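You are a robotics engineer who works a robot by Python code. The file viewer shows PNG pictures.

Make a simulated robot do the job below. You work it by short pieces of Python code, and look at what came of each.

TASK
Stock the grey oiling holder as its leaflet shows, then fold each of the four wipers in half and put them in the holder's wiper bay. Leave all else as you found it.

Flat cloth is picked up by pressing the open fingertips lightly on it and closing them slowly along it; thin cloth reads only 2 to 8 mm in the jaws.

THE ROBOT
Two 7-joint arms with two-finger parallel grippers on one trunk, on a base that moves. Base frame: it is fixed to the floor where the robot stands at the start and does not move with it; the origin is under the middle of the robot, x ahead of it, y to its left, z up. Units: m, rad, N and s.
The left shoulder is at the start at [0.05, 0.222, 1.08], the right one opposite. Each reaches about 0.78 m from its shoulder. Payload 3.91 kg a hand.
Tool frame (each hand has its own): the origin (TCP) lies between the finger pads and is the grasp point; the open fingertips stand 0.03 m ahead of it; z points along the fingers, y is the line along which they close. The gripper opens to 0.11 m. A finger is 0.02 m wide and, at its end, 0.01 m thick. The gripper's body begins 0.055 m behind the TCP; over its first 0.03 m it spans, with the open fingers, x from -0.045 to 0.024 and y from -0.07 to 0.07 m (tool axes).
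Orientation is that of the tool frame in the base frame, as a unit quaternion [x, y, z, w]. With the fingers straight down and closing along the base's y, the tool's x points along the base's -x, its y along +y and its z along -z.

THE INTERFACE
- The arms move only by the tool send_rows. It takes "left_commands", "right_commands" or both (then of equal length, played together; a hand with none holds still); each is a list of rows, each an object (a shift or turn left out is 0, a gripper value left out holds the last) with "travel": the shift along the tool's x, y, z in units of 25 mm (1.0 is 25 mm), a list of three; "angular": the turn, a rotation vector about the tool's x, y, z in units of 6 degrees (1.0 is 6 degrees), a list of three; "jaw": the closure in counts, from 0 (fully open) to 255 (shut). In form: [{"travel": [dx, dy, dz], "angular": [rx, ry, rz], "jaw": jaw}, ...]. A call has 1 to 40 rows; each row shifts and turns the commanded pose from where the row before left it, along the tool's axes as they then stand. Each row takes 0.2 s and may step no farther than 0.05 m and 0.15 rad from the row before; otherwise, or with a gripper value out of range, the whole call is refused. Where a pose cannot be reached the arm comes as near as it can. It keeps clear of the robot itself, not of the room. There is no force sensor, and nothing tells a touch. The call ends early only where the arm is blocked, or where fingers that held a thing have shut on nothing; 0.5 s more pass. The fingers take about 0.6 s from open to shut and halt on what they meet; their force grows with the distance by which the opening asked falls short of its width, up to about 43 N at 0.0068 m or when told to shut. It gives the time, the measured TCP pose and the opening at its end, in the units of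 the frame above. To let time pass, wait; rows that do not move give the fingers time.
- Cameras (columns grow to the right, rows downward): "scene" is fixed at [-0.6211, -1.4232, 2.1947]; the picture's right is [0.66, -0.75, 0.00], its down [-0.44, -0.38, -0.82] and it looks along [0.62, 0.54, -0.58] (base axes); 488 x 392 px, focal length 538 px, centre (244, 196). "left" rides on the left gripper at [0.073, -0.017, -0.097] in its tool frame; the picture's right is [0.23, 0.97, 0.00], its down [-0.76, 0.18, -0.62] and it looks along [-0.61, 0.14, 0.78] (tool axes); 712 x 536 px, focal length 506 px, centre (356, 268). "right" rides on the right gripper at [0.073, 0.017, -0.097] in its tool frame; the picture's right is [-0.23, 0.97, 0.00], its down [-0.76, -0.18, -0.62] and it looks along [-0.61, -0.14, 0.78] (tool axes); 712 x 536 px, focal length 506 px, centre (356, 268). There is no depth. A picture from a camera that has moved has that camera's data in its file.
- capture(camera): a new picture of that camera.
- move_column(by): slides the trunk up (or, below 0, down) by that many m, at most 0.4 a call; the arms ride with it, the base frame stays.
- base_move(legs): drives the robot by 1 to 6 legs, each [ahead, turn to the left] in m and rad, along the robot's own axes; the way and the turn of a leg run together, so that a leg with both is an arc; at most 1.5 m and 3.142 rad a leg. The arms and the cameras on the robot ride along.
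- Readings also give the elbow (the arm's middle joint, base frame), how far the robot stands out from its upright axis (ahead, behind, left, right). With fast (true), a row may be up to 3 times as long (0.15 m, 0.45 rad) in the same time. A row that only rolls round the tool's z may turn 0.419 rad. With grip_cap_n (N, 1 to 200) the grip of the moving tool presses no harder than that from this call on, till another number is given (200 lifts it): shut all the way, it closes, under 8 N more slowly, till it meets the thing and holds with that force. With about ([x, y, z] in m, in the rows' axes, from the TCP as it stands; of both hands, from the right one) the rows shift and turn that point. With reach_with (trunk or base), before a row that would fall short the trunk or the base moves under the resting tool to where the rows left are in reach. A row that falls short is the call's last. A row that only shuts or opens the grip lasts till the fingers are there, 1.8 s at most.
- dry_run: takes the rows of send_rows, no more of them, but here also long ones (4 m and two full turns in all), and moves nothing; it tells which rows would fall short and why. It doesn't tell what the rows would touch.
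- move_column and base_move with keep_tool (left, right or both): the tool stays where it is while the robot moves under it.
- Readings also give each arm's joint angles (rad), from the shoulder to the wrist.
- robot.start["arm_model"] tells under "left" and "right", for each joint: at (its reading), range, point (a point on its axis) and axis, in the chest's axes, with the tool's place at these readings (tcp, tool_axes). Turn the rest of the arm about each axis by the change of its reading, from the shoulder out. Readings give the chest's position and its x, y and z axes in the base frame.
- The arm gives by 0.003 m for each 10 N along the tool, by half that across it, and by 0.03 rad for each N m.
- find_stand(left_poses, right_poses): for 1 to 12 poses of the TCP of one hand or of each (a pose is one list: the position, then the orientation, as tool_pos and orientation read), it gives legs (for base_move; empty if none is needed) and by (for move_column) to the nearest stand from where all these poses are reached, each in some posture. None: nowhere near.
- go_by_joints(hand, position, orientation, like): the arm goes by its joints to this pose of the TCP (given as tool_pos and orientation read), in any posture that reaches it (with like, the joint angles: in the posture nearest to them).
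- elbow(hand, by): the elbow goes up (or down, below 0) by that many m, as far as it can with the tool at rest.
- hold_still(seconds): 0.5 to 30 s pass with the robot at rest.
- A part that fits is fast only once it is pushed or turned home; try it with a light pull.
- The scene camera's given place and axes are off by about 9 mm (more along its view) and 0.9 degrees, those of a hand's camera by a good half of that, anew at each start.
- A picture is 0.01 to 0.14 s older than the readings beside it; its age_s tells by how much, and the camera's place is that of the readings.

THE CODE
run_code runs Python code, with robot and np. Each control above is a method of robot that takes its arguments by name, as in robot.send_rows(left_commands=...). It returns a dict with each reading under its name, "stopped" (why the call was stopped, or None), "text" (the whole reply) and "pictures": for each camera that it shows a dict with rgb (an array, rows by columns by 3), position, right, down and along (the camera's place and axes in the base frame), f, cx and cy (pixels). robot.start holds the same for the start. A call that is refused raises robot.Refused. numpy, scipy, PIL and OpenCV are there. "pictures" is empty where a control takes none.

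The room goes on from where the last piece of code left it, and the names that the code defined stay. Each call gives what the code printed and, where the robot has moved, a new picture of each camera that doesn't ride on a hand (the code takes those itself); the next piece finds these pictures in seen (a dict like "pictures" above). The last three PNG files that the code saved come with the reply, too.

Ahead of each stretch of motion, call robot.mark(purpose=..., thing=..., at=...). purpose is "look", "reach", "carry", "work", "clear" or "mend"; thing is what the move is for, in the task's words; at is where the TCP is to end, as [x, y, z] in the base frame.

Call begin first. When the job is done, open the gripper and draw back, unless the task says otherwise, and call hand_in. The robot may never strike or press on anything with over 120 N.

Request:
begin()

```text
The code runs in /workdir/runs/start0.
time_s: 0.0
left_tool_pos: [0.4028, -0.0232, 1.0274]
left_orientation: [0.0, 1.0, 0.0, -0.001]
left_grip_width: 0.1099
left_joint angles: [1.813, 0.162, -1.414, 1.524, -1.333, 1.773, -1.737]
left_elbow: [0.337, 0.251, 1.155]
right_tool_pos: [0.2841, -0.3208, 1.1085]
right_orientation: [0.001, 1.0, 0.0, 0.0]
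right_grip_width: 0.1099
right_joint angles: [0.15, 2.122, 0.37, 2.065, -0.833, 1.716, -2.525]
right_elbow: [0.0441, -0.472, 1.243]
trunk travel left (down, up): [-0.322, 0.16]
robot x, y, heading: [-0.0018, -0.0036, -0.001]
stands out: [0.45, 0.29, 0.31, 0.55]
chest position: [0.0, 0.0, 1.0803]
chest axes: [[1.0, 0.0, 0.0], [0.0, 1.0, 0.0], [0.0, 0.0, 1.0]]
at 0 s; pictures: scene
```

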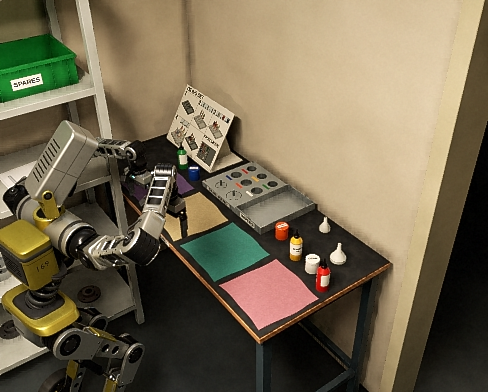

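```python
from PIL import Image
import numpy as np, json
print(robot.start.keys())
print(robot.start['text'])
print(robot.start['arm_model'])
P={}
for c in ['scene','left','right']:
    r=robot.capture(camera=c)
    p=r['pictures'][c]; P[c]=p
    print(c,{k:v for k,v in p.items() if k!='rgb'})
    im=Image.fromarray(p['rgb'])
    if c=='scene': im=im.crop((100,60,420,360)).resize((1280,1200),Image.LANCZOS)
    im.save(c+'0.png')
```

```text
dict_keys(['stopped', 'text', 'time_s', 'left_tool_pos', 'left_orientation', 'left_grip_width', 'left_joint angles', 'left_elbow', 'right_tool_pos', 'right_orientation', 'right_grip_width', 'right_joint angles', 'right_elbow', 'trunk travel left (down, up)', 'robot x, y, heading', 'stands out', 'chest position', 'chest axes', 'pictures', 'arm_model'])
time_s: 0.0
left_tool_pos: [0.4028, -0.0232, 1.0274]
left_orientation: [0.0, 1.0, 0.0, -0.001]
left_grip_width: 0.1099
left_joint angles: [1.813, 0.162, -1.414, 1.524, -1.333, 1.773, -1.737]
left_elbow: [0.337, 0.251, 1.155]
right_tool_pos: [0.2841, -0.3208, 1.1085]
right_orientation: [0.001, 1.0, 0.0, 0.0]
right_grip_width: 0.1099
right_joint angles: [0.15, 2.122, 0.37, 2.065, -0.833, 1.716, -2.525]
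right_elbow: [0.0441, -0.472, 1.243]
trunk travel left (down, up): [-0.322, 0.16]
robot x, y, heading: [-0.0018, -0.0036, -0.001]
stands out: [0.45, 0.29, 0.31, 0.55]
chest position: [0.0, 0.0, 1.0803]
chest axes: [[1.0, 0.0, 0.0], [0.0, 1.0, 0.0], [0.0, 0.0, 1.0]]
{'left': {'at': [1.8141, 0.16232, -1.41372, 1.52402, -1.3343, 1.77395, -1.73678], 'range': [[-1.15192, 2.96706], [-0.40143, 2.56563], [-2.56563, 2.56563], [0.03491, 2.51327], [-2.86234, 2.86234], [-2.00713, 2.00713], [-3.00197, 3.00197]], 'point': [[0.05, 0.1578, 0.0], [0.05, 0.2222, 0.0], [0.1355, 0.2367, 0.0212], [0.3374, 0.2509, 0.0746], [0.3713, 0.166, 0.0977], [0.403, -0.0232, 0.1371], [0.403, -0.0232, 0.0821]], 'axis': [[0.0, -1.0, 0.0], [-0.241, 0.0, 0.9705], [-0.9578, -0.1617, -0.2378], [0.2626, -0.1544, -0.9525], [-0.1619, 0.9661, -0.2013], [0.9863, 0.1651, -0.0009], [0.001, -0.0004, 1.0]], 'slides': [False, False, False, False, False, False, False], 'tcp': [0.4028, -0.0232, -0.0529], 'tool_axes': [[-1.0, 0.0002, 0.001], [0.0002, 1.0, 0.0004], [-0.001, 0.0004, -1.0]]}, 'right': {'at': [0.1494, 2.12284, 0.37053, 2.06438, -0.83165, 1.71601, -2.52602], 'range': [[-1.15192, 2.96706], [-0.40143, 2.56563], [-2.56563, 2.56563], [0.03491, 2.51327], [-2.86234, 2.86234], [-2.00713, 2.00713], [-3.00197, 3.00197]], 'point': [[0.05, -0.1578, 0.0], [0.05, -0.2222, 0.0], [0.043, -0.2983, 0.0463], [0.0443, -0.4718, 0.1632], [0.1257, -0.4325, 0.1899], [0.284, -0.3207, 0.2183], [0.284, -0.3207, 0.1633]], 'axis': [[0.0, -1.0, 0.0], [-0.9889, 0.0, -0.1488], [-0.078, -0.8515, 0.5185], [-0.4761, 0.4888, 0.731], [0.8083, 0.5706, 0.1449], [-0.5766, 0.817, -0.0004], [0.0003, -0.0002, -1.0]], 'slides': [False, False, False, False, False, False, False], 'tcp': [0.2841, -0.3208, 0.0283], 'tool_axes': [[-1.0, 0.001, -0.0003], [0.001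, 1.0, -0.0002], [0.0003, -0.0002, -1.0]]}}
scene {'position': array([-0.6211, -1.4232,  2.1947]), 'right': array([ 0.6566, -0.7542,  0.    ]), 'down': array([-0.4353, -0.3789, -0.8167]), 'along': array([ 0.616 ,  0.5362, -0.5771]), 'f': 538.5, 'cx': 244.0, 'cy': 196.0, 'age_s': 0.105}
left {'position': array([ 0.3299, -0.0414,  1.1252]), 'right': array([-0.2258,  0.9742,  0.0013]), 'down': array([0.7627, 0.176 , 0.6224]), 'along': array([ 0.6061,  0.1416, -0.7827]), 'f': 506.2, 'cx': 356.0, 'cy': 268.0, 'age_s': 0.104}
right {'position': array([ 0.21  , -0.3035,  1.2053]), 'right': array([2.294e-01, 9.733e-01, 6.000e-04]), 'down': array([ 0.7611, -0.1798,  0.6232]), 'along': array([ 0.6067, -0.1425, -0.782 ]), 'f': 506.2, 'cx': 356.0, 'cy': 268.0, 'age_s': 0.102}
at 0 s; pictures: scene0.png, left0.png, right0.png
```

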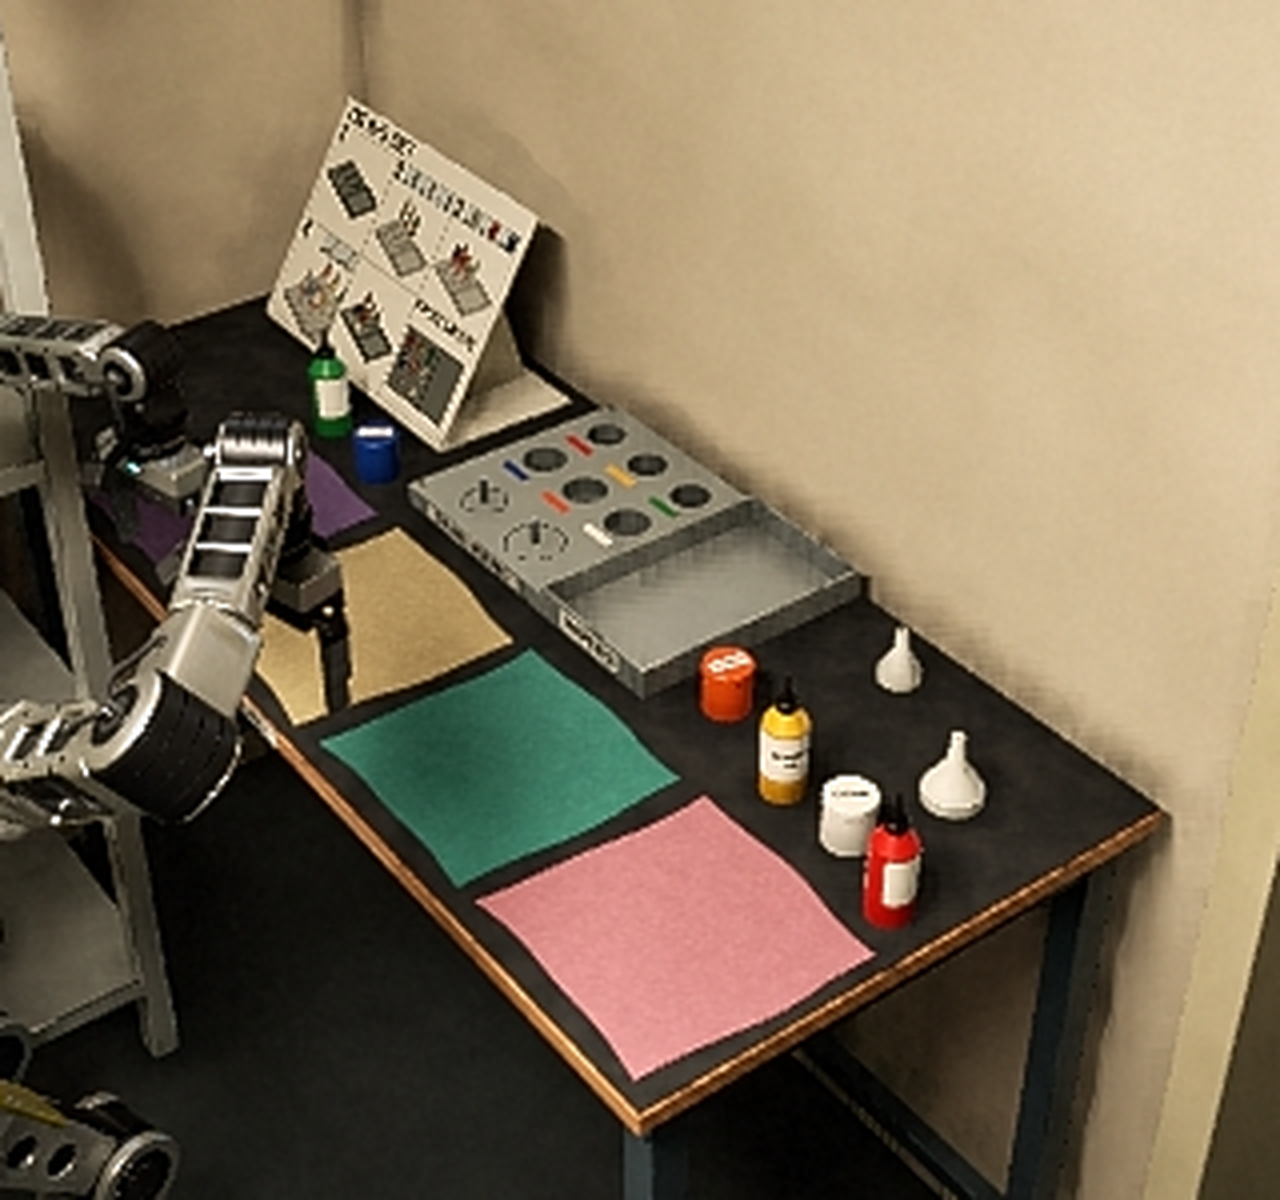

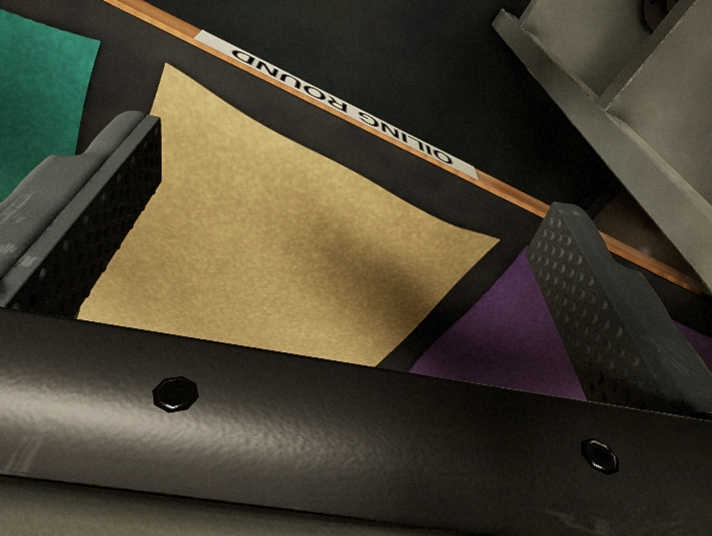

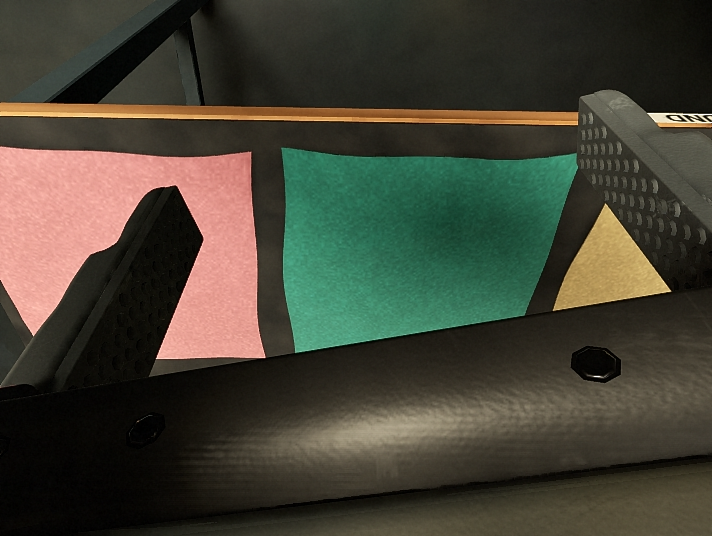

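```python
def ray(p,u,v):
    d=p['along']+p['right']*(u-p['cx'])/p['f']+p['down']*(v-p['cy'])/p['f']
    return np.array(p['position']),d/np.linalg.norm(d)
def onz(p,u,v,z):
    o,d=ray(p,u,v); return o+d*(z-o[2])/d[2]
def tri(*obs):
    A=np.zeros((3,3));b=np.zeros(3);R=[]
    for p,u,v in obs:
        o,d=ray(p,u,v);M=np.eye(3)-np.outer(d,d);A+=M;b+=M@o;R.append((o,M))
    x=np.linalg.solve(A,b)
    return x,[float(np.linalg.norm(M@(x-o))) for o,M in R]
def proj(p,X):
    d=np.array(X)-p['position'];z=d@p['along']
    return np.array([p['cx']+p['f']*(d@p['right'])/z,p['cy']+p['f']*(d@p['down'])/z])
np.set_printoptions(precision=4,suppress=True)
S=P['scene']
def sc(x,y): return (S,x/4+100,y/4+60)
print(tri(sc(458,886),(P['right'],282,148)))
print(tri(sc(476,902),(P['right'],251,152)))
print(tri(sc(320,743),(P['left'],100,41)))
print(tri(sc(297,724),(P['left'],165,63)))
print(tri(sc(706,797),(P['right'],265,358)))
Image.fromarray(S['rgb']).crop((160,75,250,180)).resize((1080,1260),Image.BICUBIC).save('a.png')
Image.fromarray(S['rgb']).resize((1464,1176),Image.LANCZOS).save('b.png')
```

```text
(array([ 0.3798, -0.4078,  0.8074]), [0.0016692617734254966, 0.0016692617734256677])
(array([ 0.3764, -0.4342,  0.8076]), [0.0009307962095355819, 0.000930796209535442])
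(array([ 0.4395, -0.1681,  0.8089]), [0.002973486411476185, 0.0029734864114762056])
(array([ 0.4434, -0.1308,  0.81  ]), [0.0028400793620780933, 0.002840079362078119])
(array([ 0.6194, -0.5076,  0.8134]), [0.00016095752969241968, 0.0001609575296922514])
at 0 s; pictures: a.png, b.png
```

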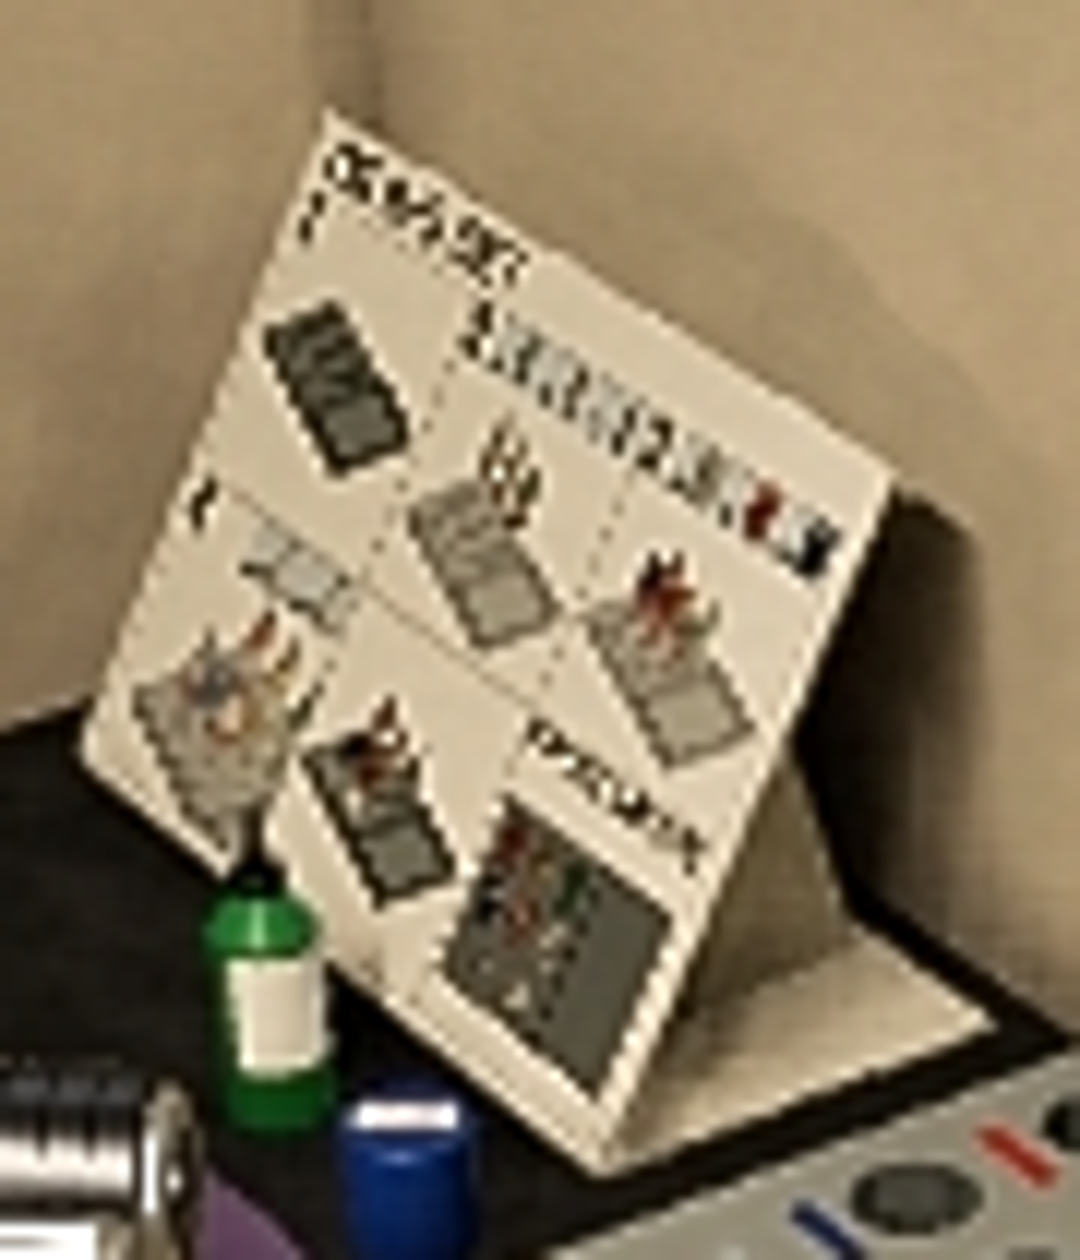

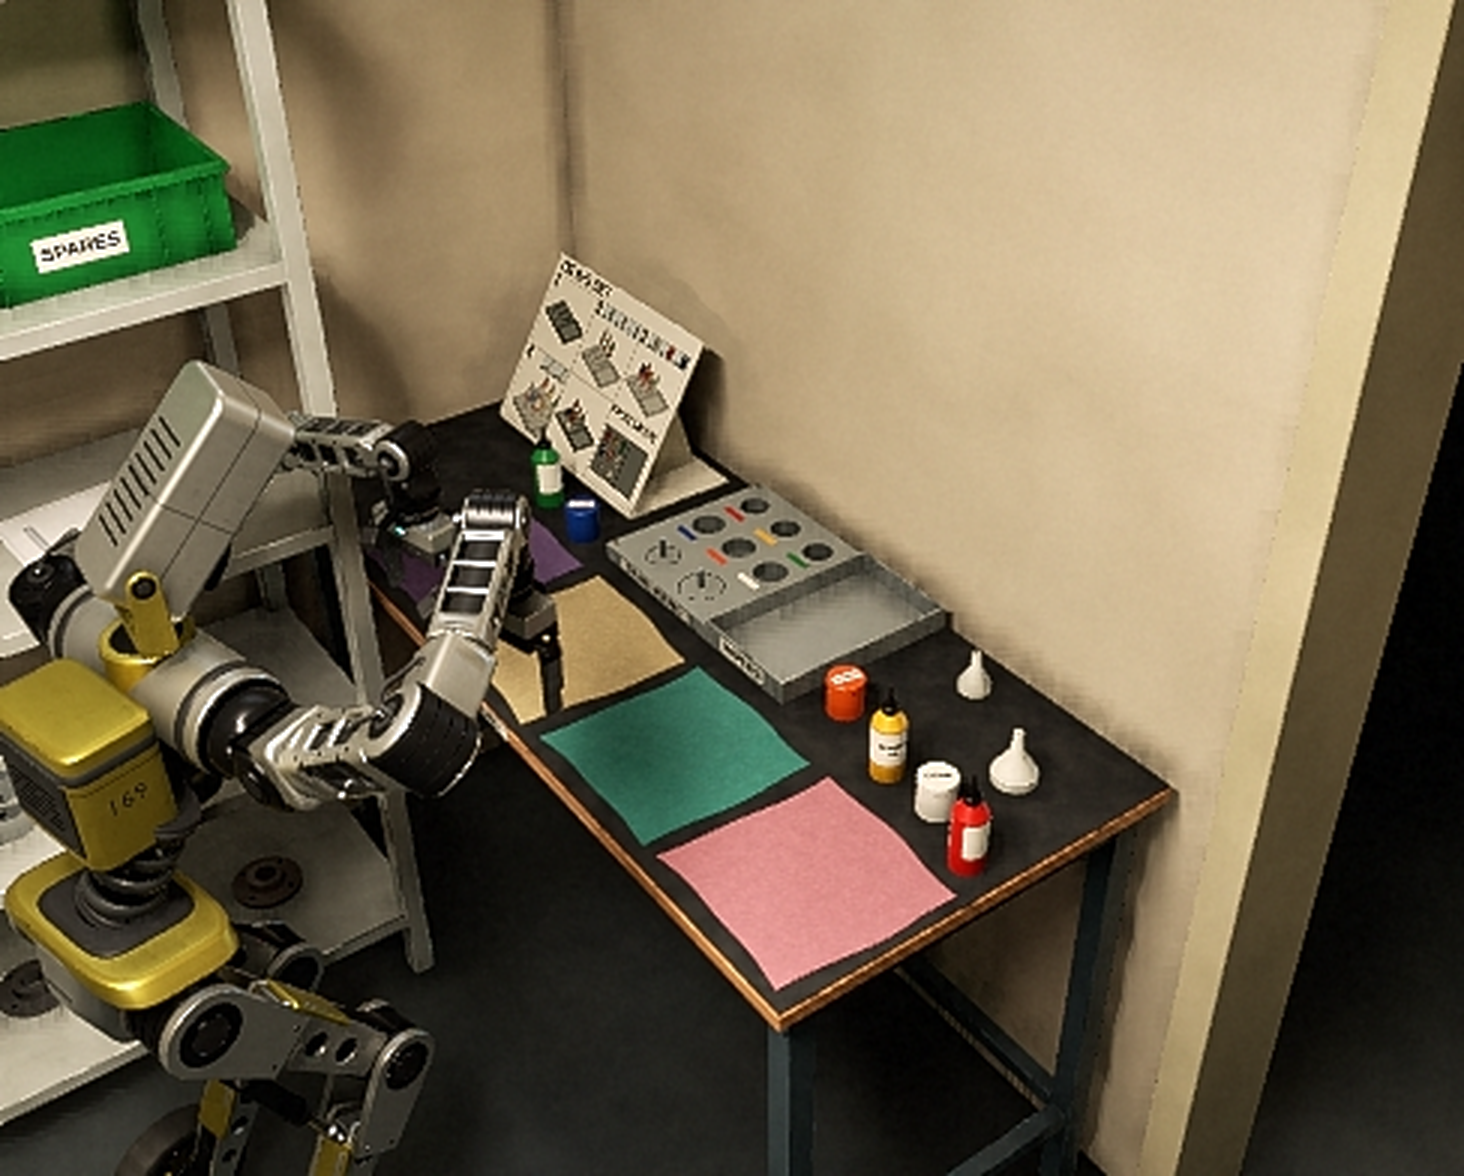

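```python
zt=0.808
pts={'table near right':(640,1120),'table far right':(1165,812),'table far left':(268,296),
'leaf bl':(268,312),'leaf br':(443,448),'leaf back':(570,402),
'green':(332,428),'blue':(377,472),'orange':(728,708),'yellow':(783,790),'white':(848,843),'red':(889,912),'funS':(898,680),'funL':(952,800),
'holder fr':(642,697),'holder br':(868,597),'holder fl':(410,505),
'pink nl':(476,902),'pink nr':(637,1079),'pink fr':(876,955),'pink fl':(706,797),
'green nl':(320,743),'green nr':(458,886),'green fr':(681,778),'green fl':(531,648),
'yel nr':(297,724),'yel fr':(513,641),'yel fl':(395,527),'pur fr':(377,514)}
for k,(x,y) in pts.items(): print(k,onz(*sc(x,y),zt))
for k,(x,y) in {'h1':(604,433),'h2':(646,464),'h3':(690,495),'h4':(544,459),'h5':(585,489),'h6':(626,521),'peg1':(485,498),'peg2':(535,541),'fl':(408,484),'bl':(612,404),'fr':(642,672),'br':(866,574)}.items(): print(k,onz(*sc(x,y),zt+0.03))
for z in [1.0,1.03,1.06,1.09]: print(onz(*sc(350,97),z),onz(*sc(538,218),z))
print(onz(P['left'],500,239,zt),onz(P['left'],527,246,zt),onz(P['left'],100,0,zt),onz(P['left'],700,290,zt))
```

```text
table near right [ 0.2838 -0.7042  0.808 ]
table far right [ 0.8936 -0.8454  0.808 ]
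table far left [1.0215 0.5508 0.808 ]
leaf bl [0.992  0.5184 0.808 ]
leaf br [0.9045 0.1147 0.808 ]
leaf back [1.0826 0.0696 0.808 ]
green [0.8487 0.2468 0.808 ]
blue [0.8163 0.1369 0.808 ]
orange [ 0.7437 -0.4381  0.808 ]
yellow [ 0.6808 -0.5535  0.808 ]
white [ 0.6612 -0.6432  0.808 ]
red [ 0.6116 -0.723   0.808 ]
funS [ 0.8935 -0.5419  0.808 ]
funL [ 0.7753 -0.6837  0.808 ]
holder fr [ 0.7003 -0.3617  0.808 ]
holder br [ 0.9911 -0.4372  0.808 ]
holder fl [0.7926 0.0594 0.808 ]
pink nl [ 0.3772 -0.4345  0.808 ]
pink nr [ 0.3149 -0.6752  0.808 ]
pink fr [ 0.5602 -0.7442  0.808 ]
pink fl [ 0.6244 -0.5039  0.808 ]
green nl [ 0.4366 -0.1677  0.808 ]
green nr [ 0.3813 -0.4081  0.808 ]
green fr [ 0.63   -0.4688  0.808 ]
green fl [ 0.6863 -0.2229  0.808 ]
yel nr [ 0.4416 -0.1292  0.808 ]
yel fr [ 0.6827 -0.2007  0.808 ]
yel fl [0.7501 0.041  0.808 ]
pur fr [0.755  0.0749 0.808 ]
h1 [ 1.0195 -0.0388  0.838 ]
h2 [ 1.0004 -0.1186  0.838 ]
h3 [ 0.9837 -0.1967  0.838 ]
h4 [ 0.9312 -0.023   0.838 ]
h5 [ 0.9151 -0.0995  0.838 ]
h6 [ 0.8967 -0.1754  0.838 ]
peg1 [ 0.8275 -0.0265  0.838 ]
peg2 [ 0.8019 -0.1251  0.838 ]
fl [0.7908 0.0589 0.838 ]
bl [ 1.0754 -0.0038  0.838 ]
fr [ 0.7022 -0.3594  0.838 ]
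br [ 0.9889 -0.4333  0.838 ]
[1.2472 0.6108 1.    ] [1.1447 0.1755 1.    ]
[1.2003 0.5597 1.03  ] [1.1004 0.1354 1.03  ]
[1.1534 0.5086 1.06  ] [1.0561 0.0952 1.06  ]
[1.1065 0.4575 1.09  ] [1.0117 0.0551 1.09  ]
[0.5231 0.1171 0.808 ] [0.5246 0.1401 0.808 ] [ 0.4201 -0.168   0.808 ] [0.5341 0.2996 0.808 ]
at 0 s; pictures: none, as the robot has not moved
```

```python
def s3(x,y): return (S,x/3,y/3)
print('shelf post foot',onz(*s3(422,968),0))
def ony(p,u,v,y):
    o,d=ray(p,u,v); return o+d*(y-o[1])/d[1]
print('waist',ony(*s3(130,880),0))
for y in [-0.08,-0.11,-0.14]: print('pelvis fr',ony(*s3(237,945),y),'pelvis br',ony(*s3(135,1005),y))
for y in [-0.15,-0.2,-0.25]: print('knee',ony(*s3(432,1060),y),'hip',ony(*s3(212,1035),y))
print('chest',ony(*s3(200,810),-0.05))
from scipy.spatial.transform import Rotation as Rot
AM=robot.start['arm_model']
def fk(h,q,full=False):
    m=AM[h];R=np.eye(3);t=np.zeros(3);pts=[];ax=[]
    for i in range(7):
        p=np.array(m['point'][i]);a=np.array(m['axis'][i]);a=a/np.linalg.norm(a)
        pts.append(R@p+t);ax.append(R@a)
        Ri=Rot.from_rotvec(a*(q[i]-m['at'][i])).as_matrix()
        t=R@(p-Ri@p)+t;R=R@Ri
    T=R@np.array(m['tcp'])+t;A=R@np.array(m['tool_axes']).T
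    return (T,A,np.array(pts),np.array(ax)) if full else (T,A)
print(fk('left',[0,0,0,0,0,0,0],True))
print(fk('right',[0,0,0,0,0,0,0],True))
def Rt(yaw,pitch,roll=0):
    # pitch: 0 fingers down, 90 fingers ahead; camera on top/far side
    R0=np.array([[1,0,0],[0,-1,0],[0,0,-1]],float)
    return Rot.from_euler('z',yaw,degrees=True).as_matrix()@Rot.from_euler('y',-pitch,degrees=True).as_matrix()@R0@Rot.from_euler('z',roll,degrees=True).as_matrix()
def quat(R): return Rot.from_matrix(R).as_quat().tolist()
for pit in [0,45,70]:
    r=robot.find_stand(right_poses=[[0.984,-0.197,0.92]+quat(Rt(-14,pit))]);print(pit,r['text'])
```

```text
shelf post foot [0.4848 0.2653 0.    ]
waist [-0.0649  0.      0.8172]
pelvis fr [ 0.005  -0.08    0.7061] pelvis br [-0.1322 -0.08    0.7189]
pelvis fr [-0.009  -0.11    0.7393] pelvis br [-0.1432 -0.11    0.7518]
pelvis fr [-0.023  -0.14    0.7726] pelvis br [-0.1541 -0.14    0.7848]
knee [ 0.2049 -0.15    0.3583] hip [-0.0843 -0.15    0.678 ]
knee [ 0.1724 -0.2     0.4304] hip [-0.1054 -0.2     0.7375]
knee [ 0.14   -0.25    0.5026] hip [-0.1265 -0.25    0.7971]
chest [ 0.0162 -0.05    0.9024]
(array([ 0.05  ,  0.2223, -0.7756]), array([[-1.    , -0.    ,  0.0002],
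       [-0.    ,  1.    ,  0.0002],
       [-0.0002,  0.0002, -1.    ]]), array([[ 0.05  ,  0.1578,  0.    ],
       [ 0.05  ,  0.2222,  0.    ],
       [ 0.05  ,  0.2223, -0.0893],
       [ 0.07  ,  0.2223, -0.2976],
       [ 0.0501,  0.2223, -0.3898],
       [ 0.0501,  0.2224, -0.5856],
       [ 0.0501,  0.2223, -0.6406]]), array([[ 0.    , -1.    ,  0.    ],
       [ 1.    ,  0.    ,  0.0001],
       [-0.0001, -0.0001,  1.    ],
       [ 0.    , -1.    , -0.0001],
       [-0.0001, -0.0002,  1.    ],
       [ 0.0001, -1.    , -0.0002],
       [-0.0002, -0.0002,  1.    ]]))
(array([ 0.05  , -0.2223, -0.7756]), array([[-1.    , -0.0001,  0.0001],
       [-0.0001,  1.    ,  0.    ],
       [-0.0001,  0.    , -1.    ]]), array([[ 0.05  , -0.1578,  0.    ],
       [ 0.05  , -0.2222,  0.    ],
       [ 0.05  , -0.2222, -0.0894],
       [ 0.07  , -0.2222, -0.2976],
       [ 0.0499, -0.2221, -0.3897],
       [ 0.0499, -0.2222, -0.5856],
       [ 0.0499, -0.2222, -0.6406]]), array([[ 0.    , -1.    ,  0.    ],
       [-1.    ,  0.    ,  0.0001],
       [-0.    ,  0.0001, -1.    ],
       [ 0.0001, -1.    , -0.0001],
       [-0.    ,  0.0001, -1.    ],
       [ 0.0001, -1.    , -0.0001],
       [ 0.0001,  0.    , -1.    ]]))
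0 legs: [[0.0, -0.321], [0.2372, 0.0], [0.0, 1.368]]
by: 0.0
45 legs: [[0.225, 0.0], [0.0, 0.524]]
by: 0.0
70 legs: [[0.3, 0.0]]
by: -0.1
at 0 s; pictures: scene
```

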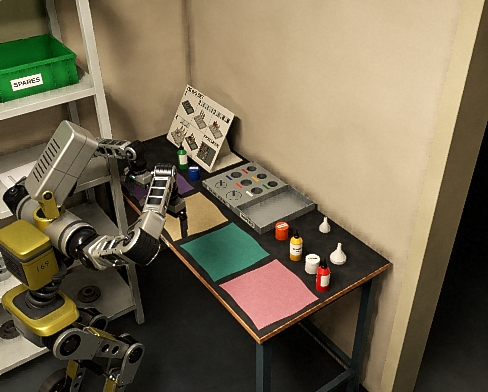

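```python
print(tri(s3(422,968),(P['left'],500,20)))
print(onz(P['left'],500,20,0),onz(P['left'],493,27,0),onz(P['left'],503,10,0))
e1=onz(P['right'],0,116,zt);e2=onz(P['right'],575,123,zt);e3=onz(P['left'],105,0,zt);e4=onz(P['left'],540,217,zt)
print(e1,e2,e3,e4)
for a,b in [(e1,e2),(e3,e4),(e1,e4)]: print(np.degrees(np.arctan2(b[0]-a[0],b[1]-a[1])))
TH=np.radians(-14.0)
def mkT(TH): return np.array([[np.cos(TH),-np.sin(TH),0],[np.sin(TH),np.cos(TH),0],[0,0,1]])
RT=mkT(TH)
def W(p): return RT@np.array(p,float)
def T(p): return RT.T@np.array(p,float)
print([T(e) for e in (e1,e2,e3,e4)])
f=onz(*s3(422,968),0);print('post',T(f))
# heights on the post
for nm,(x,y) in {'s1':(405,912),'s2':(345,525),'s3':(293,265),'top':(248,0)}.items():
    o,d=ray(*s3(x,y)); t=((f[:2]-o[:2])@d[:2])/(d[:2]@d[:2]); print(nm,T(o+t*d))
print(T(onz(*s3(0,345),1.2)),T(onz(*s3(280,265),1.2)))
Image.fromarray(P['left']['rgb']).crop((440,0,712,320)).resize((816,960),Image.LANCZOS).save('a.png')
```

```text
(array([ 0.5178,  0.3221, -0.0708]), [0.0036007560826161224, 0.0036007560826160517])
[0.504  0.3027 0.    ] [0.5196 0.2939 0.    ] [0.4852 0.3012 0.    ]
[ 0.2989 -0.6203  0.808 ] [ 0.4119 -0.1669  0.808 ] [ 0.4195 -0.1653  0.808 ] [0.4978 0.138  0.808 ]
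13.999924002764303
14.474817336617374
14.699305083586784
[array([ 0.44  , -0.5295,  0.808 ]), array([ 0.44  , -0.0623,  0.808 ]), array([ 0.447 , -0.0589,  0.808 ]), array([0.4496, 0.2544, 0.808 ])]
post [0.4062 0.3747 0.    ]
s1 [0.3939 0.3789 0.1449]
s2 [0.3998 0.377  0.9336]
s3 [0.389  0.3806 1.3344]
top [0.3886 0.3807 1.6666]
[0.0622 0.6587 1.2   ] [0.4743 0.6903 1.2   ]
at 0 s; pictures: a.png
```

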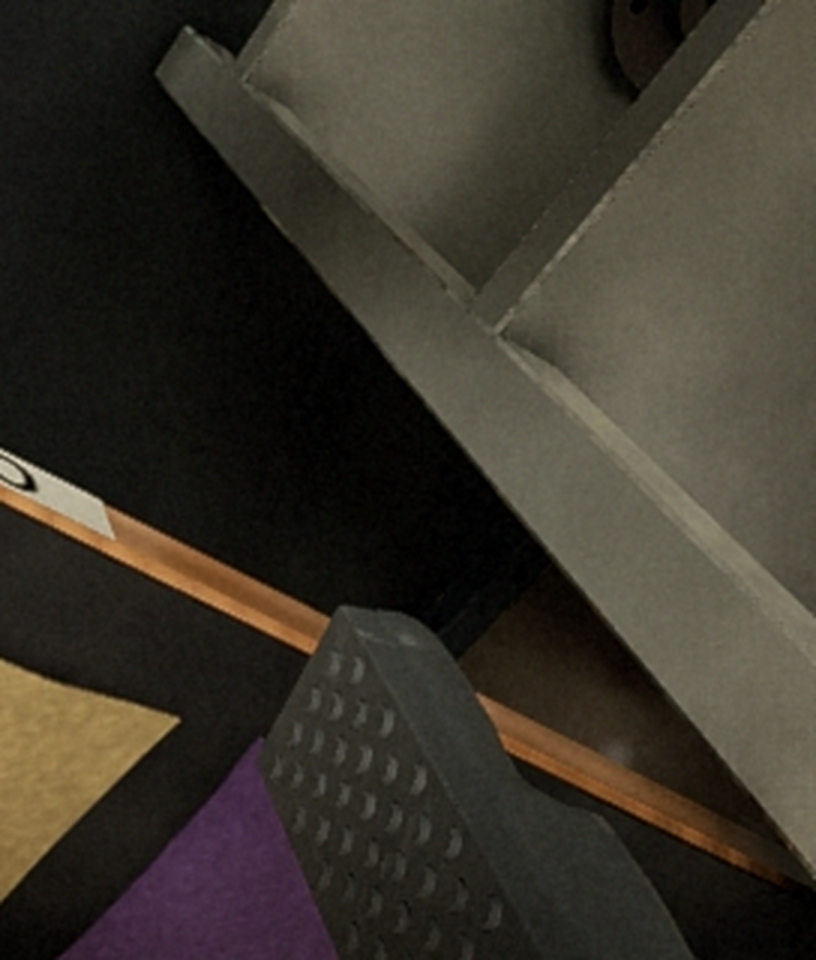

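```python
ST=dict(robot.start)
def upd(r,show=False):
    for k,v in r.items():
        if k not in('pictures','text'): ST[k]=v
    if r.get('stopped'): print('STOPPED',r['stopped'])
    if show: print(r['text'])
    return r
def cap(c,name=None,scale=1):
    r=robot.capture(camera=c);upd(r);p=r['pictures'][c]
    if name:
        P[name]=p;im=Image.fromarray(p['rgb'])
        if scale!=1: im=im.resize((int(im.width*scale),int(im.height*scale)),Image.LANCZOS)
        im.save(name+'.png')
    return p
robot.mark(purpose='reach',thing='oiling holder',at=W([0.71,-0.02,1.03]).tolist())
r=upd(robot.base_move(legs=[[0,-0.262],[0.31,0]]),True)
cap('left','L1',2);cap('right','R1',2)
```

```text
time_s: 3.3
left_tool_pos: [0.6824, -0.2146, 1.0271]
left_orientation: [0.137, 0.991, 0.0, -0.001]
left_grip_width: 0.1099
left_joint angles: [1.813, 0.162, -1.414, 1.524, -1.335, 1.773, -1.737]
left_elbow: [0.694, 0.067, 1.155]
right_tool_pos: [0.4874, -0.4687, 1.1087]
right_orientation: [0.137, 0.991, 0.0, 0.0]
right_grip_width: 0.1099
right_joint angles: [0.15, 2.122, 0.372, 2.065, -0.831, 1.717, -2.525]
right_elbow: [0.216, -0.549, 1.243]
trunk travel left (down, up): [-0.322, 0.16]
robot x, y, heading: [0.3019, -0.0858, -0.278]
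stands out: [0.45, 0.29, 0.31, 0.55]
chest position: [0.301, -0.083, 1.0802]
chest axes: [[0.9626, -0.2711, -0.0001], [0.2711, 0.9626, 0.0], [0.0001, 0.0, 1.0]]
at 3 s; pictures: scene, L1.png, R1.png
```

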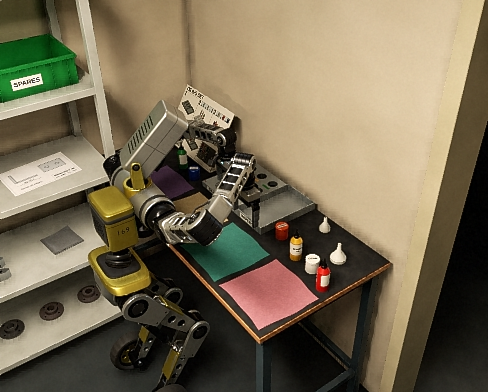

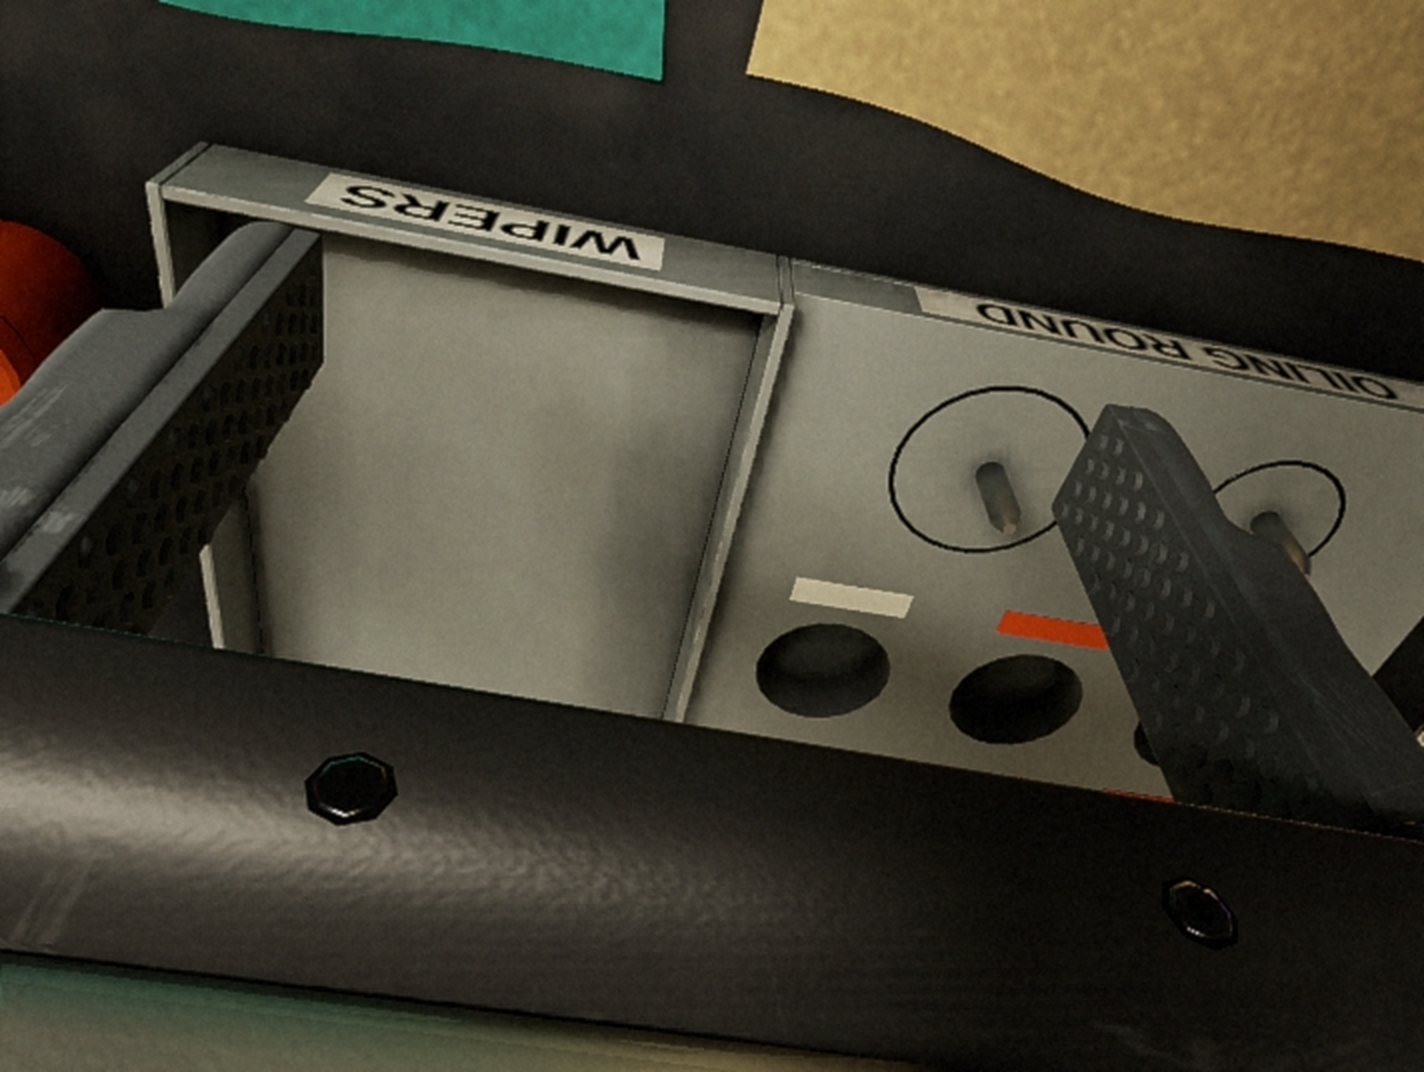

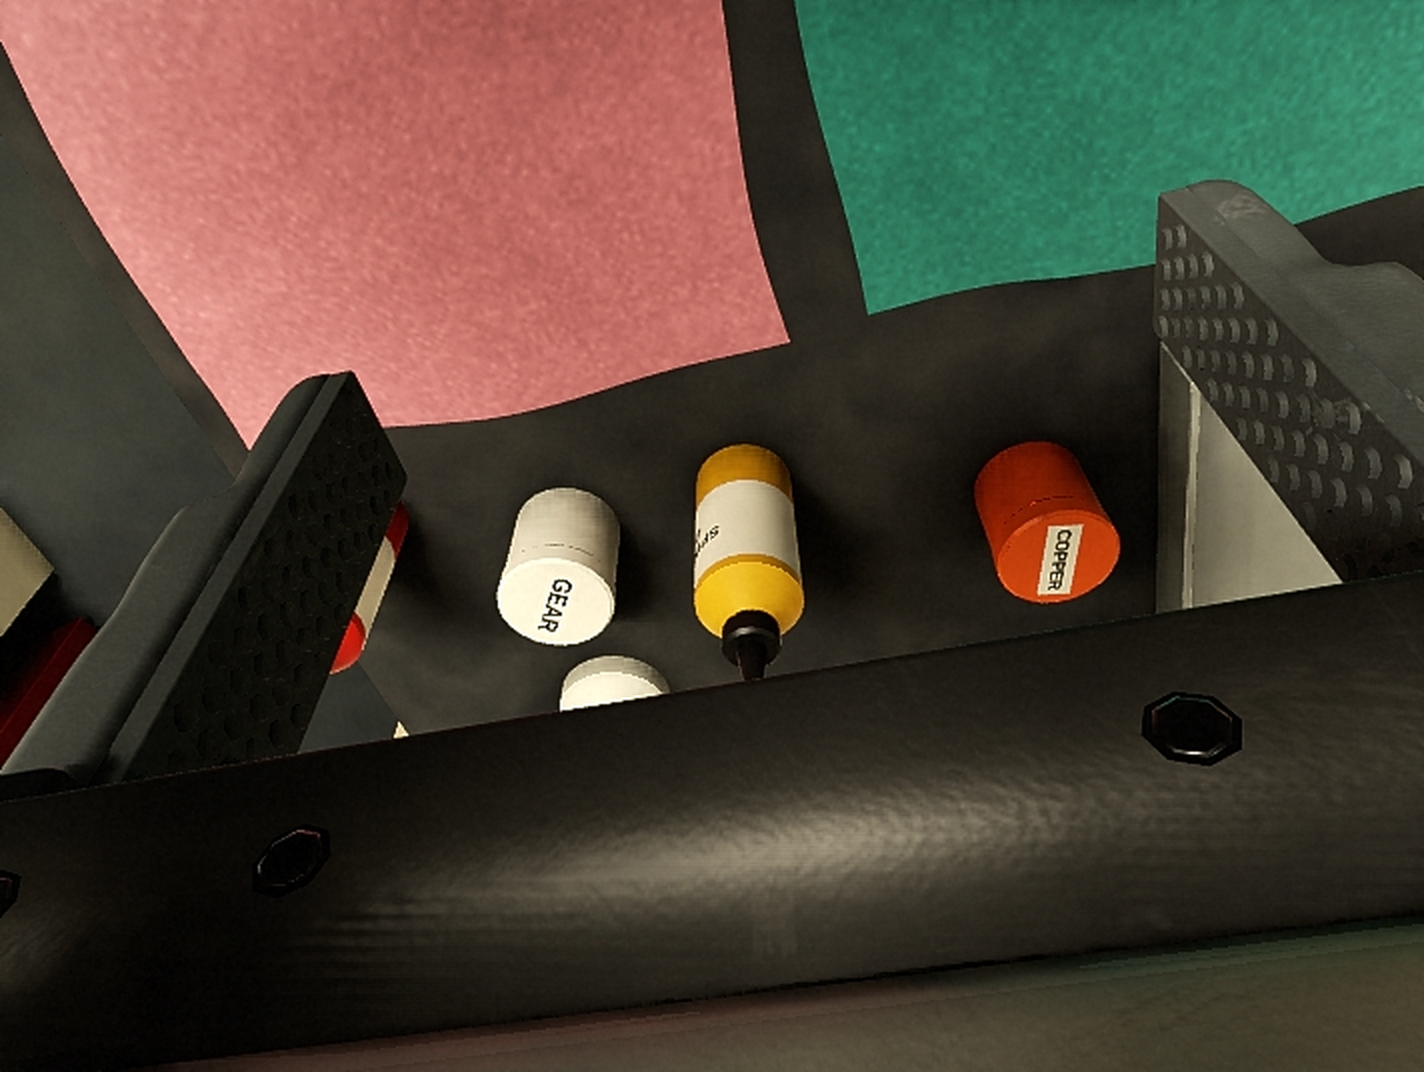

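```python
from scipy.spatial.transform import Slerp
def pose(h): return np.array(ST[h+'_tool_pos']),Rot.from_quat(ST[h+'_orientation']).as_matrix()
def RW(yaw,pitch,roll=0): return RT@Rt(yaw,pitch,roll)   # table frame angles
def torows(p0,R0,poses,jaws=None):
    rows=[];p=np.array(p0);R=R0
    for i,(q,Q) in enumerate(poses):
        d=R.T@(q-p);w=Rot.from_matrix(R.T@Q).as_rotvec()
        row={'travel':(d/0.025).tolist(),'angular':(w/np.radians(6)).tolist()}
        if jaws is not None and jaws[i] is not None: row['jaw']=int(round(jaws[i]))
        rows.append(row);p=q;R=Q
    return rows
def dense(p0,R0,wps,blend=0.0,n=60):
    # wps: (pos,R,speed m/row) ; polyline with rounded corners -> dense samples
    Ps=[np.array(p0,float)]+[np.array(w[0],float) for w in wps];Rs=[R0]+[w[1] for w in wps]
    vs=[w[2] if len(w)>2 else 0.045 for w in wps]
    X=[Ps[0]];Q=[Rs[0]];V=[vs[0]];SG=[0]
    for i in range(len(wps)):
        sl=Slerp([0,1],Rot.from_matrix([Rs[i],Rs[i+1]]))
        for t in np.linspace(0,1,n+1)[1:]:
            X.append(Ps[i]*(1-t)+Ps[i+1]*t);Q.append(sl(t).as_matrix());V.append(vs[i]);SG.append(i+t)
    X=np.array(X);SG=np.array(SG)
    if blend>0:
        for i in range(1,len(wps)):
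            L0=np.linalg.norm(Ps[i]-Ps[i-1]);L1=np.linalg.norm(Ps[i+1]-Ps[i])
            if L0<1e-4 or L1<1e-4: continue
            r0=min(blend,0.48*L0);r1=min(blend,0.48*L1)
            s0=i-r0/L0;s1=i+r1/L1
            A=Ps[i]+(Ps[i-1]-Ps[i])*r0/L0;B=Ps[i]+(Ps[i+1]-Ps[i])*r1/L1
            for k in np.where((SG>s0)&(SG<s1))[0]:
                t=0.5*(SG[k]-s0)/(i-s0) if SG[k]<=i else 0.5+0.5*(SG[k]-i)/(s1-i)
                X[k]=(1-t)**2*A+2*t*(1-t)*Ps[i]+t*t*B
    return X,Q,np.array(V),SG
def path(p0,R0,wps,blend=0.04,w=0.135,N=None):
    X,Q,V,SG=dense(p0,R0,wps,blend)
    c=[0]
    for k in range(1,len(X)):
        c.append(c[-1]+max(np.linalg.norm(X[k]-X[k-1])/V[k],Rot.from_matrix(Q[k-1].T@Q[k]).magnitude()/w,1e-6))
    c=np.array(c);n=max(1,int(np.ceil(c[-1]))) if N is None else N
    ts=np.linspace(0,c[-1],n+1)[1:];ts[-1]=c[-1]
    sl=Slerp(c,Rot.from_matrix(Q))
    return [(np.array([np.interp(t,c,X[:,j]) for j in range(3)]),sl(t).as_matrix()) for t in ts]
def J(wd): return float(np.clip(255*(1-wd/0.11),0,255))
def stat(h):
    p,R=pose(h);print(h,'T',T(p),'z-axis',T(R[:,2]),'x-axis',T(R[:,0]),'grip',ST[h+'_grip_width'],'elbow',T(ST[h+'_elbow']),'q',ST[h+'_joint angles'],'chest',T(ST['chest position']))
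stat('left');stat('right')
p0,R0=pose('left')
Rl=RW(35,28,180);pl=W([0.70,0.30,1.085])
ps=path(p0,R0,[(pl,Rl)])
r=robot.dry_run(left_commands=torows(p0,R0,ps));print(len(ps),r['text'],r.keys())
Image.fromarray(seen['scene']['rgb']).crop((0,140,110,270)).resize((880,1040),Image.BICUBIC).save('a.png')
```

```text
left T [ 0.714  -0.0431  1.0271] z-axis [-0.002  -0.0002 -1.    ] x-axis [-0.9995  0.0304  0.002 ] grip 0.1099 elbow [0.6572 0.2329 1.155 ] q [1.813, 0.162, -1.414, 1.524, -1.335, 1.773, -1.737] chest [ 0.3121 -0.0077  1.0802]
right T [ 0.5863 -0.3369  1.1087] z-axis [ 0.  0. -1.] x-axis [-0.9995  0.0304  0.    ] grip 0.1099 elbow [ 0.3424 -0.4804  1.243 ] q [0.15, 2.122, 0.372, 2.065, -0.831, 1.717, -2.525] chest [ 0.3121 -0.0077  1.0802]
8 every row is in reach dict_keys(['stopped', 'text', 'every row is in reach', 'pictures'])
at 3 s; pictures: scene, a.png
```

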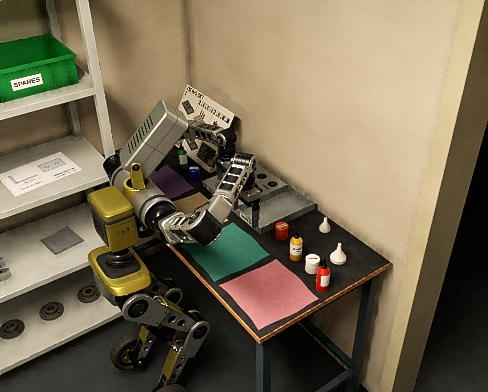

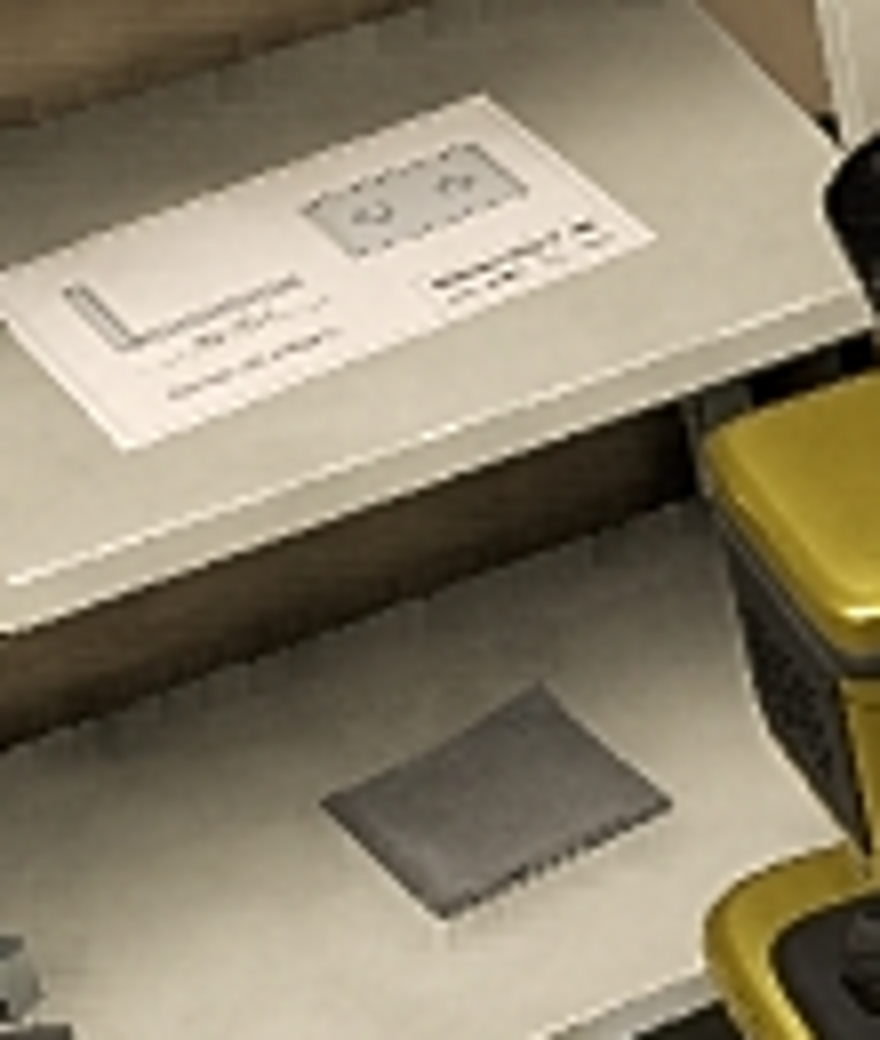

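```python
def chest(): return np.array(ST['chest position']),np.array(ST['chest axes']).T
def chestT(a,b,hd,z=1.08): return W([a,b,z]),RT@Rot.from_euler('z',hd,degrees=True).as_matrix()
def ik(h,p,R,q0,ch=None,it=40,null=None):
    c,C=ch if ch is not None else chest()
    p=C.T@(p-c);R=C.T@R;q=np.array(q0,float);rg=np.array(AM[h]['range'])
    for _ in range(it):
        t,A,pts,ax=fk(h,q,True)
        e=np.r_[p-t,0.3*Rot.from_matrix(R@A.T).as_rotvec()]
        if np.linalg.norm(e)<2e-4: break
        Jm=np.r_[np.cross(ax,t-pts).T,0.3*ax.T]
        free=np.ones(7,bool)
        for _2 in range(3):
            Jf=Jm*free;dq=Jf.T@np.linalg.solve(Jf@Jf.T+2e-4*np.eye(6),e)
            bad=((q<=rg[:,0]+0.031)&(dq<0))|((q>=rg[:,1]-0.031)&(dq>0))
            if not (bad&free).any(): break
            free&=~bad
        dq*=min(1,0.3/(np.abs(dq).max()+1e-9))
        q=np.clip(q+dq,rg[:,0]+0.03,rg[:,1]-0.03)
    t,A,pts,ax=fk(h,q,True)
    err=np.linalg.norm(np.r_[p-t,0.3*Rot.from_matrix(R@A.T).as_rotvec()])
    return q,err,np.array([T(c+C@x) for x in pts])
def postclear(pts):
    m=9
    for a,b in [(1,3),(3,5)]:
        for t in np.linspace(0,1,21):
            x=pts[a]*(1-t)+pts[b]*t
            m=min(m,np.hypot(max(x[0]-0.43,0),max(0.375-x[1],0)))
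    return m
def sim(h,ps,q=None,ch=None,every=1):
    q=ST[h+'_joint angles'] if q is None else q
    for i,(p,R) in enumerate(ps):
        q,e,pts=ik(h,p,R,q,ch)
        if every and (i%every==0 or i==len(ps)-1): print(i,'err %.4f'%e,'q',np.round(q,2),'elb',np.round(pts[3],3),'post %.3f'%postclear(pts))
    return q
def family(h,p,R,ch=None,n=60,seed=0):
    rs=np.random.RandomState(seed);rg=np.array(AM[h]['range']);out=[]
    for i in range(n):
        q,e,pts=ik(h,p,R,rs.uniform(rg[:,0],rg[:,1]),ch,it=60)
        if e<1e-3: out.append((q,pts))
    out.sort(key=lambda o:(o[0][5]>0,o[1][3][2]))
    return out
sim('left',ps)
for q,pts in family('left',pl,Rl): print(np.round(q,2),np.round(pts[3],3),'%.3f'%postclear(pts))
```

```text
0 err 0.0000 q [ 1.84  0.3  -1.41  1.67 -1.35  1.79 -1.65] elb [0.65  0.273 1.16 ] post 0.146
1 err 0.0000 q [ 1.87  0.43 -1.41  1.8  -1.36  1.81 -1.59] elb [0.638 0.311 1.165] post 0.131
2 err 0.0000 q [ 1.89  0.56 -1.41  1.9  -1.38  1.83 -1.54] elb [0.621 0.347 1.167] post 0.115
3 err 0.0000 q [ 1.92  0.69 -1.41  1.99 -1.4   1.86 -1.52] elb [0.6   0.38  1.167] post 0.096
4 err 0.0000 q [ 1.95  0.82 -1.41  2.06 -1.44  1.89 -1.52] elb [0.576 0.41  1.164] post 0.075
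5 err 0.0000 q [ 1.97  0.94 -1.4   2.11 -1.48  1.92 -1.53] elb [0.55  0.437 1.158] post 0.054
6 err 0.0000 q [ 2.    1.07 -1.4   2.14 -1.54  1.95 -1.57] elb [0.521 0.46  1.149] post 0.033
7 err 0.0000 q [ 2.01  1.19 -1.4   2.16 -1.61  1.97 -1.63] elb [0.493 0.478 1.139] post 0.014
[ 2.05  1.19 -1.44  2.15  1.54 -1.95  1.52] [0.49  0.478 1.142] 0.012
[-1.08  1.95  1.69  2.16  1.54 -1.95  1.52] [0.49  0.478 1.143] 0.012
[-0.5   2.01  1.01  2.16  1.66 -1.71  1.51] [0.453 0.473 1.199] 0.000
[-0.38  2.04  0.87  2.15  1.69 -1.64  1.5 ] [0.444 0.469 1.214] 0.000
[-0.36  2.05  0.85  2.15  1.7  -1.63  1.5 ] [0.443 0.468 1.216] 0.000
[ 2.85  1.06 -2.39  2.15  1.72 -1.58  1.49] [0.435 0.463 1.228] 0.000
[-0.05  2.29  0.42  2.15  1.85 -1.34  1.44] [0.404 0.431 1.281] 0.000
[-0.03  2.33  0.38  2.15  1.88 -1.3   1.43] [0.4   0.423 1.289] 0.000
[ 0.01  2.41  0.3   2.15  1.93 -1.21  1.4 ] [0.391 0.407 1.306] 0.000
[ 0.05  2.52  0.22  2.15  2.01 -1.1   1.35] [0.382 0.383 1.325] 0.000
[ 0.05  2.53  0.21  2.15  2.02 -1.09  1.34] [0.381 0.38  1.327] 0.000
[ 0.05  2.53  0.2   2.16  2.02 -1.09  1.34] [0.38  0.38  1.327] 0.000
[ 0.05  2.54  0.2   2.15  2.03 -1.09  1.34] [0.38  0.379 1.328] 0.000
[ 0.05  2.54  0.2   2.15  2.03 -1.09  1.34] [0.38  0.379 1.328] 0.000
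[ 1.99  1.18 -1.37  2.16 -1.62  1.98 -1.63] [0.494 0.478 1.137] 0.014
[ 2.    1.19 -1.38  2.15 -1.62  1.97 -1.63] [0.494 0.478 1.137] 0.014
[ 2.    1.19 -1.39  2.16 -1.62  1.97 -1.63] [0.493 0.478 1.138] 0.014
[ 2.02  1.19 -1.4   2.15 -1.61  1.97 -1.63] [0.493 0.478 1.139] 0.014
[ 2.21  1.19 -1.63  2.15 -1.57  1.89 -1.62] [0.481 0.479 1.157] 0.007
[ 2.38  1.18 -1.82  2.15 -1.54  1.82 -1.63] [0.471 0.478 1.172] 0.003
[ 2.82  1.08 -2.34  2.16 -1.43  1.61 -1.64] [0.439 0.466 1.222] 0.000
[ 2.94  1.01 -2.49  2.16 -1.39  1.51 -1.66] [0.426 0.456 1.243] 0.000
[ 0.    2.38  0.32  2.16 -1.22  1.24 -1.74] [0.394 0.412 1.301] 0.000
[ 0.05  2.54  0.2   2.16 -1.12  1.09 -1.8 ] [0.38  0.379 1.328] 0.000
[ 0.05  2.54  0.2   2.16 -1.12  1.09 -1.8 ] [0.38  0.379 1.328] 0.000
at 3 s; pictures: none, as the robot has not moved
```

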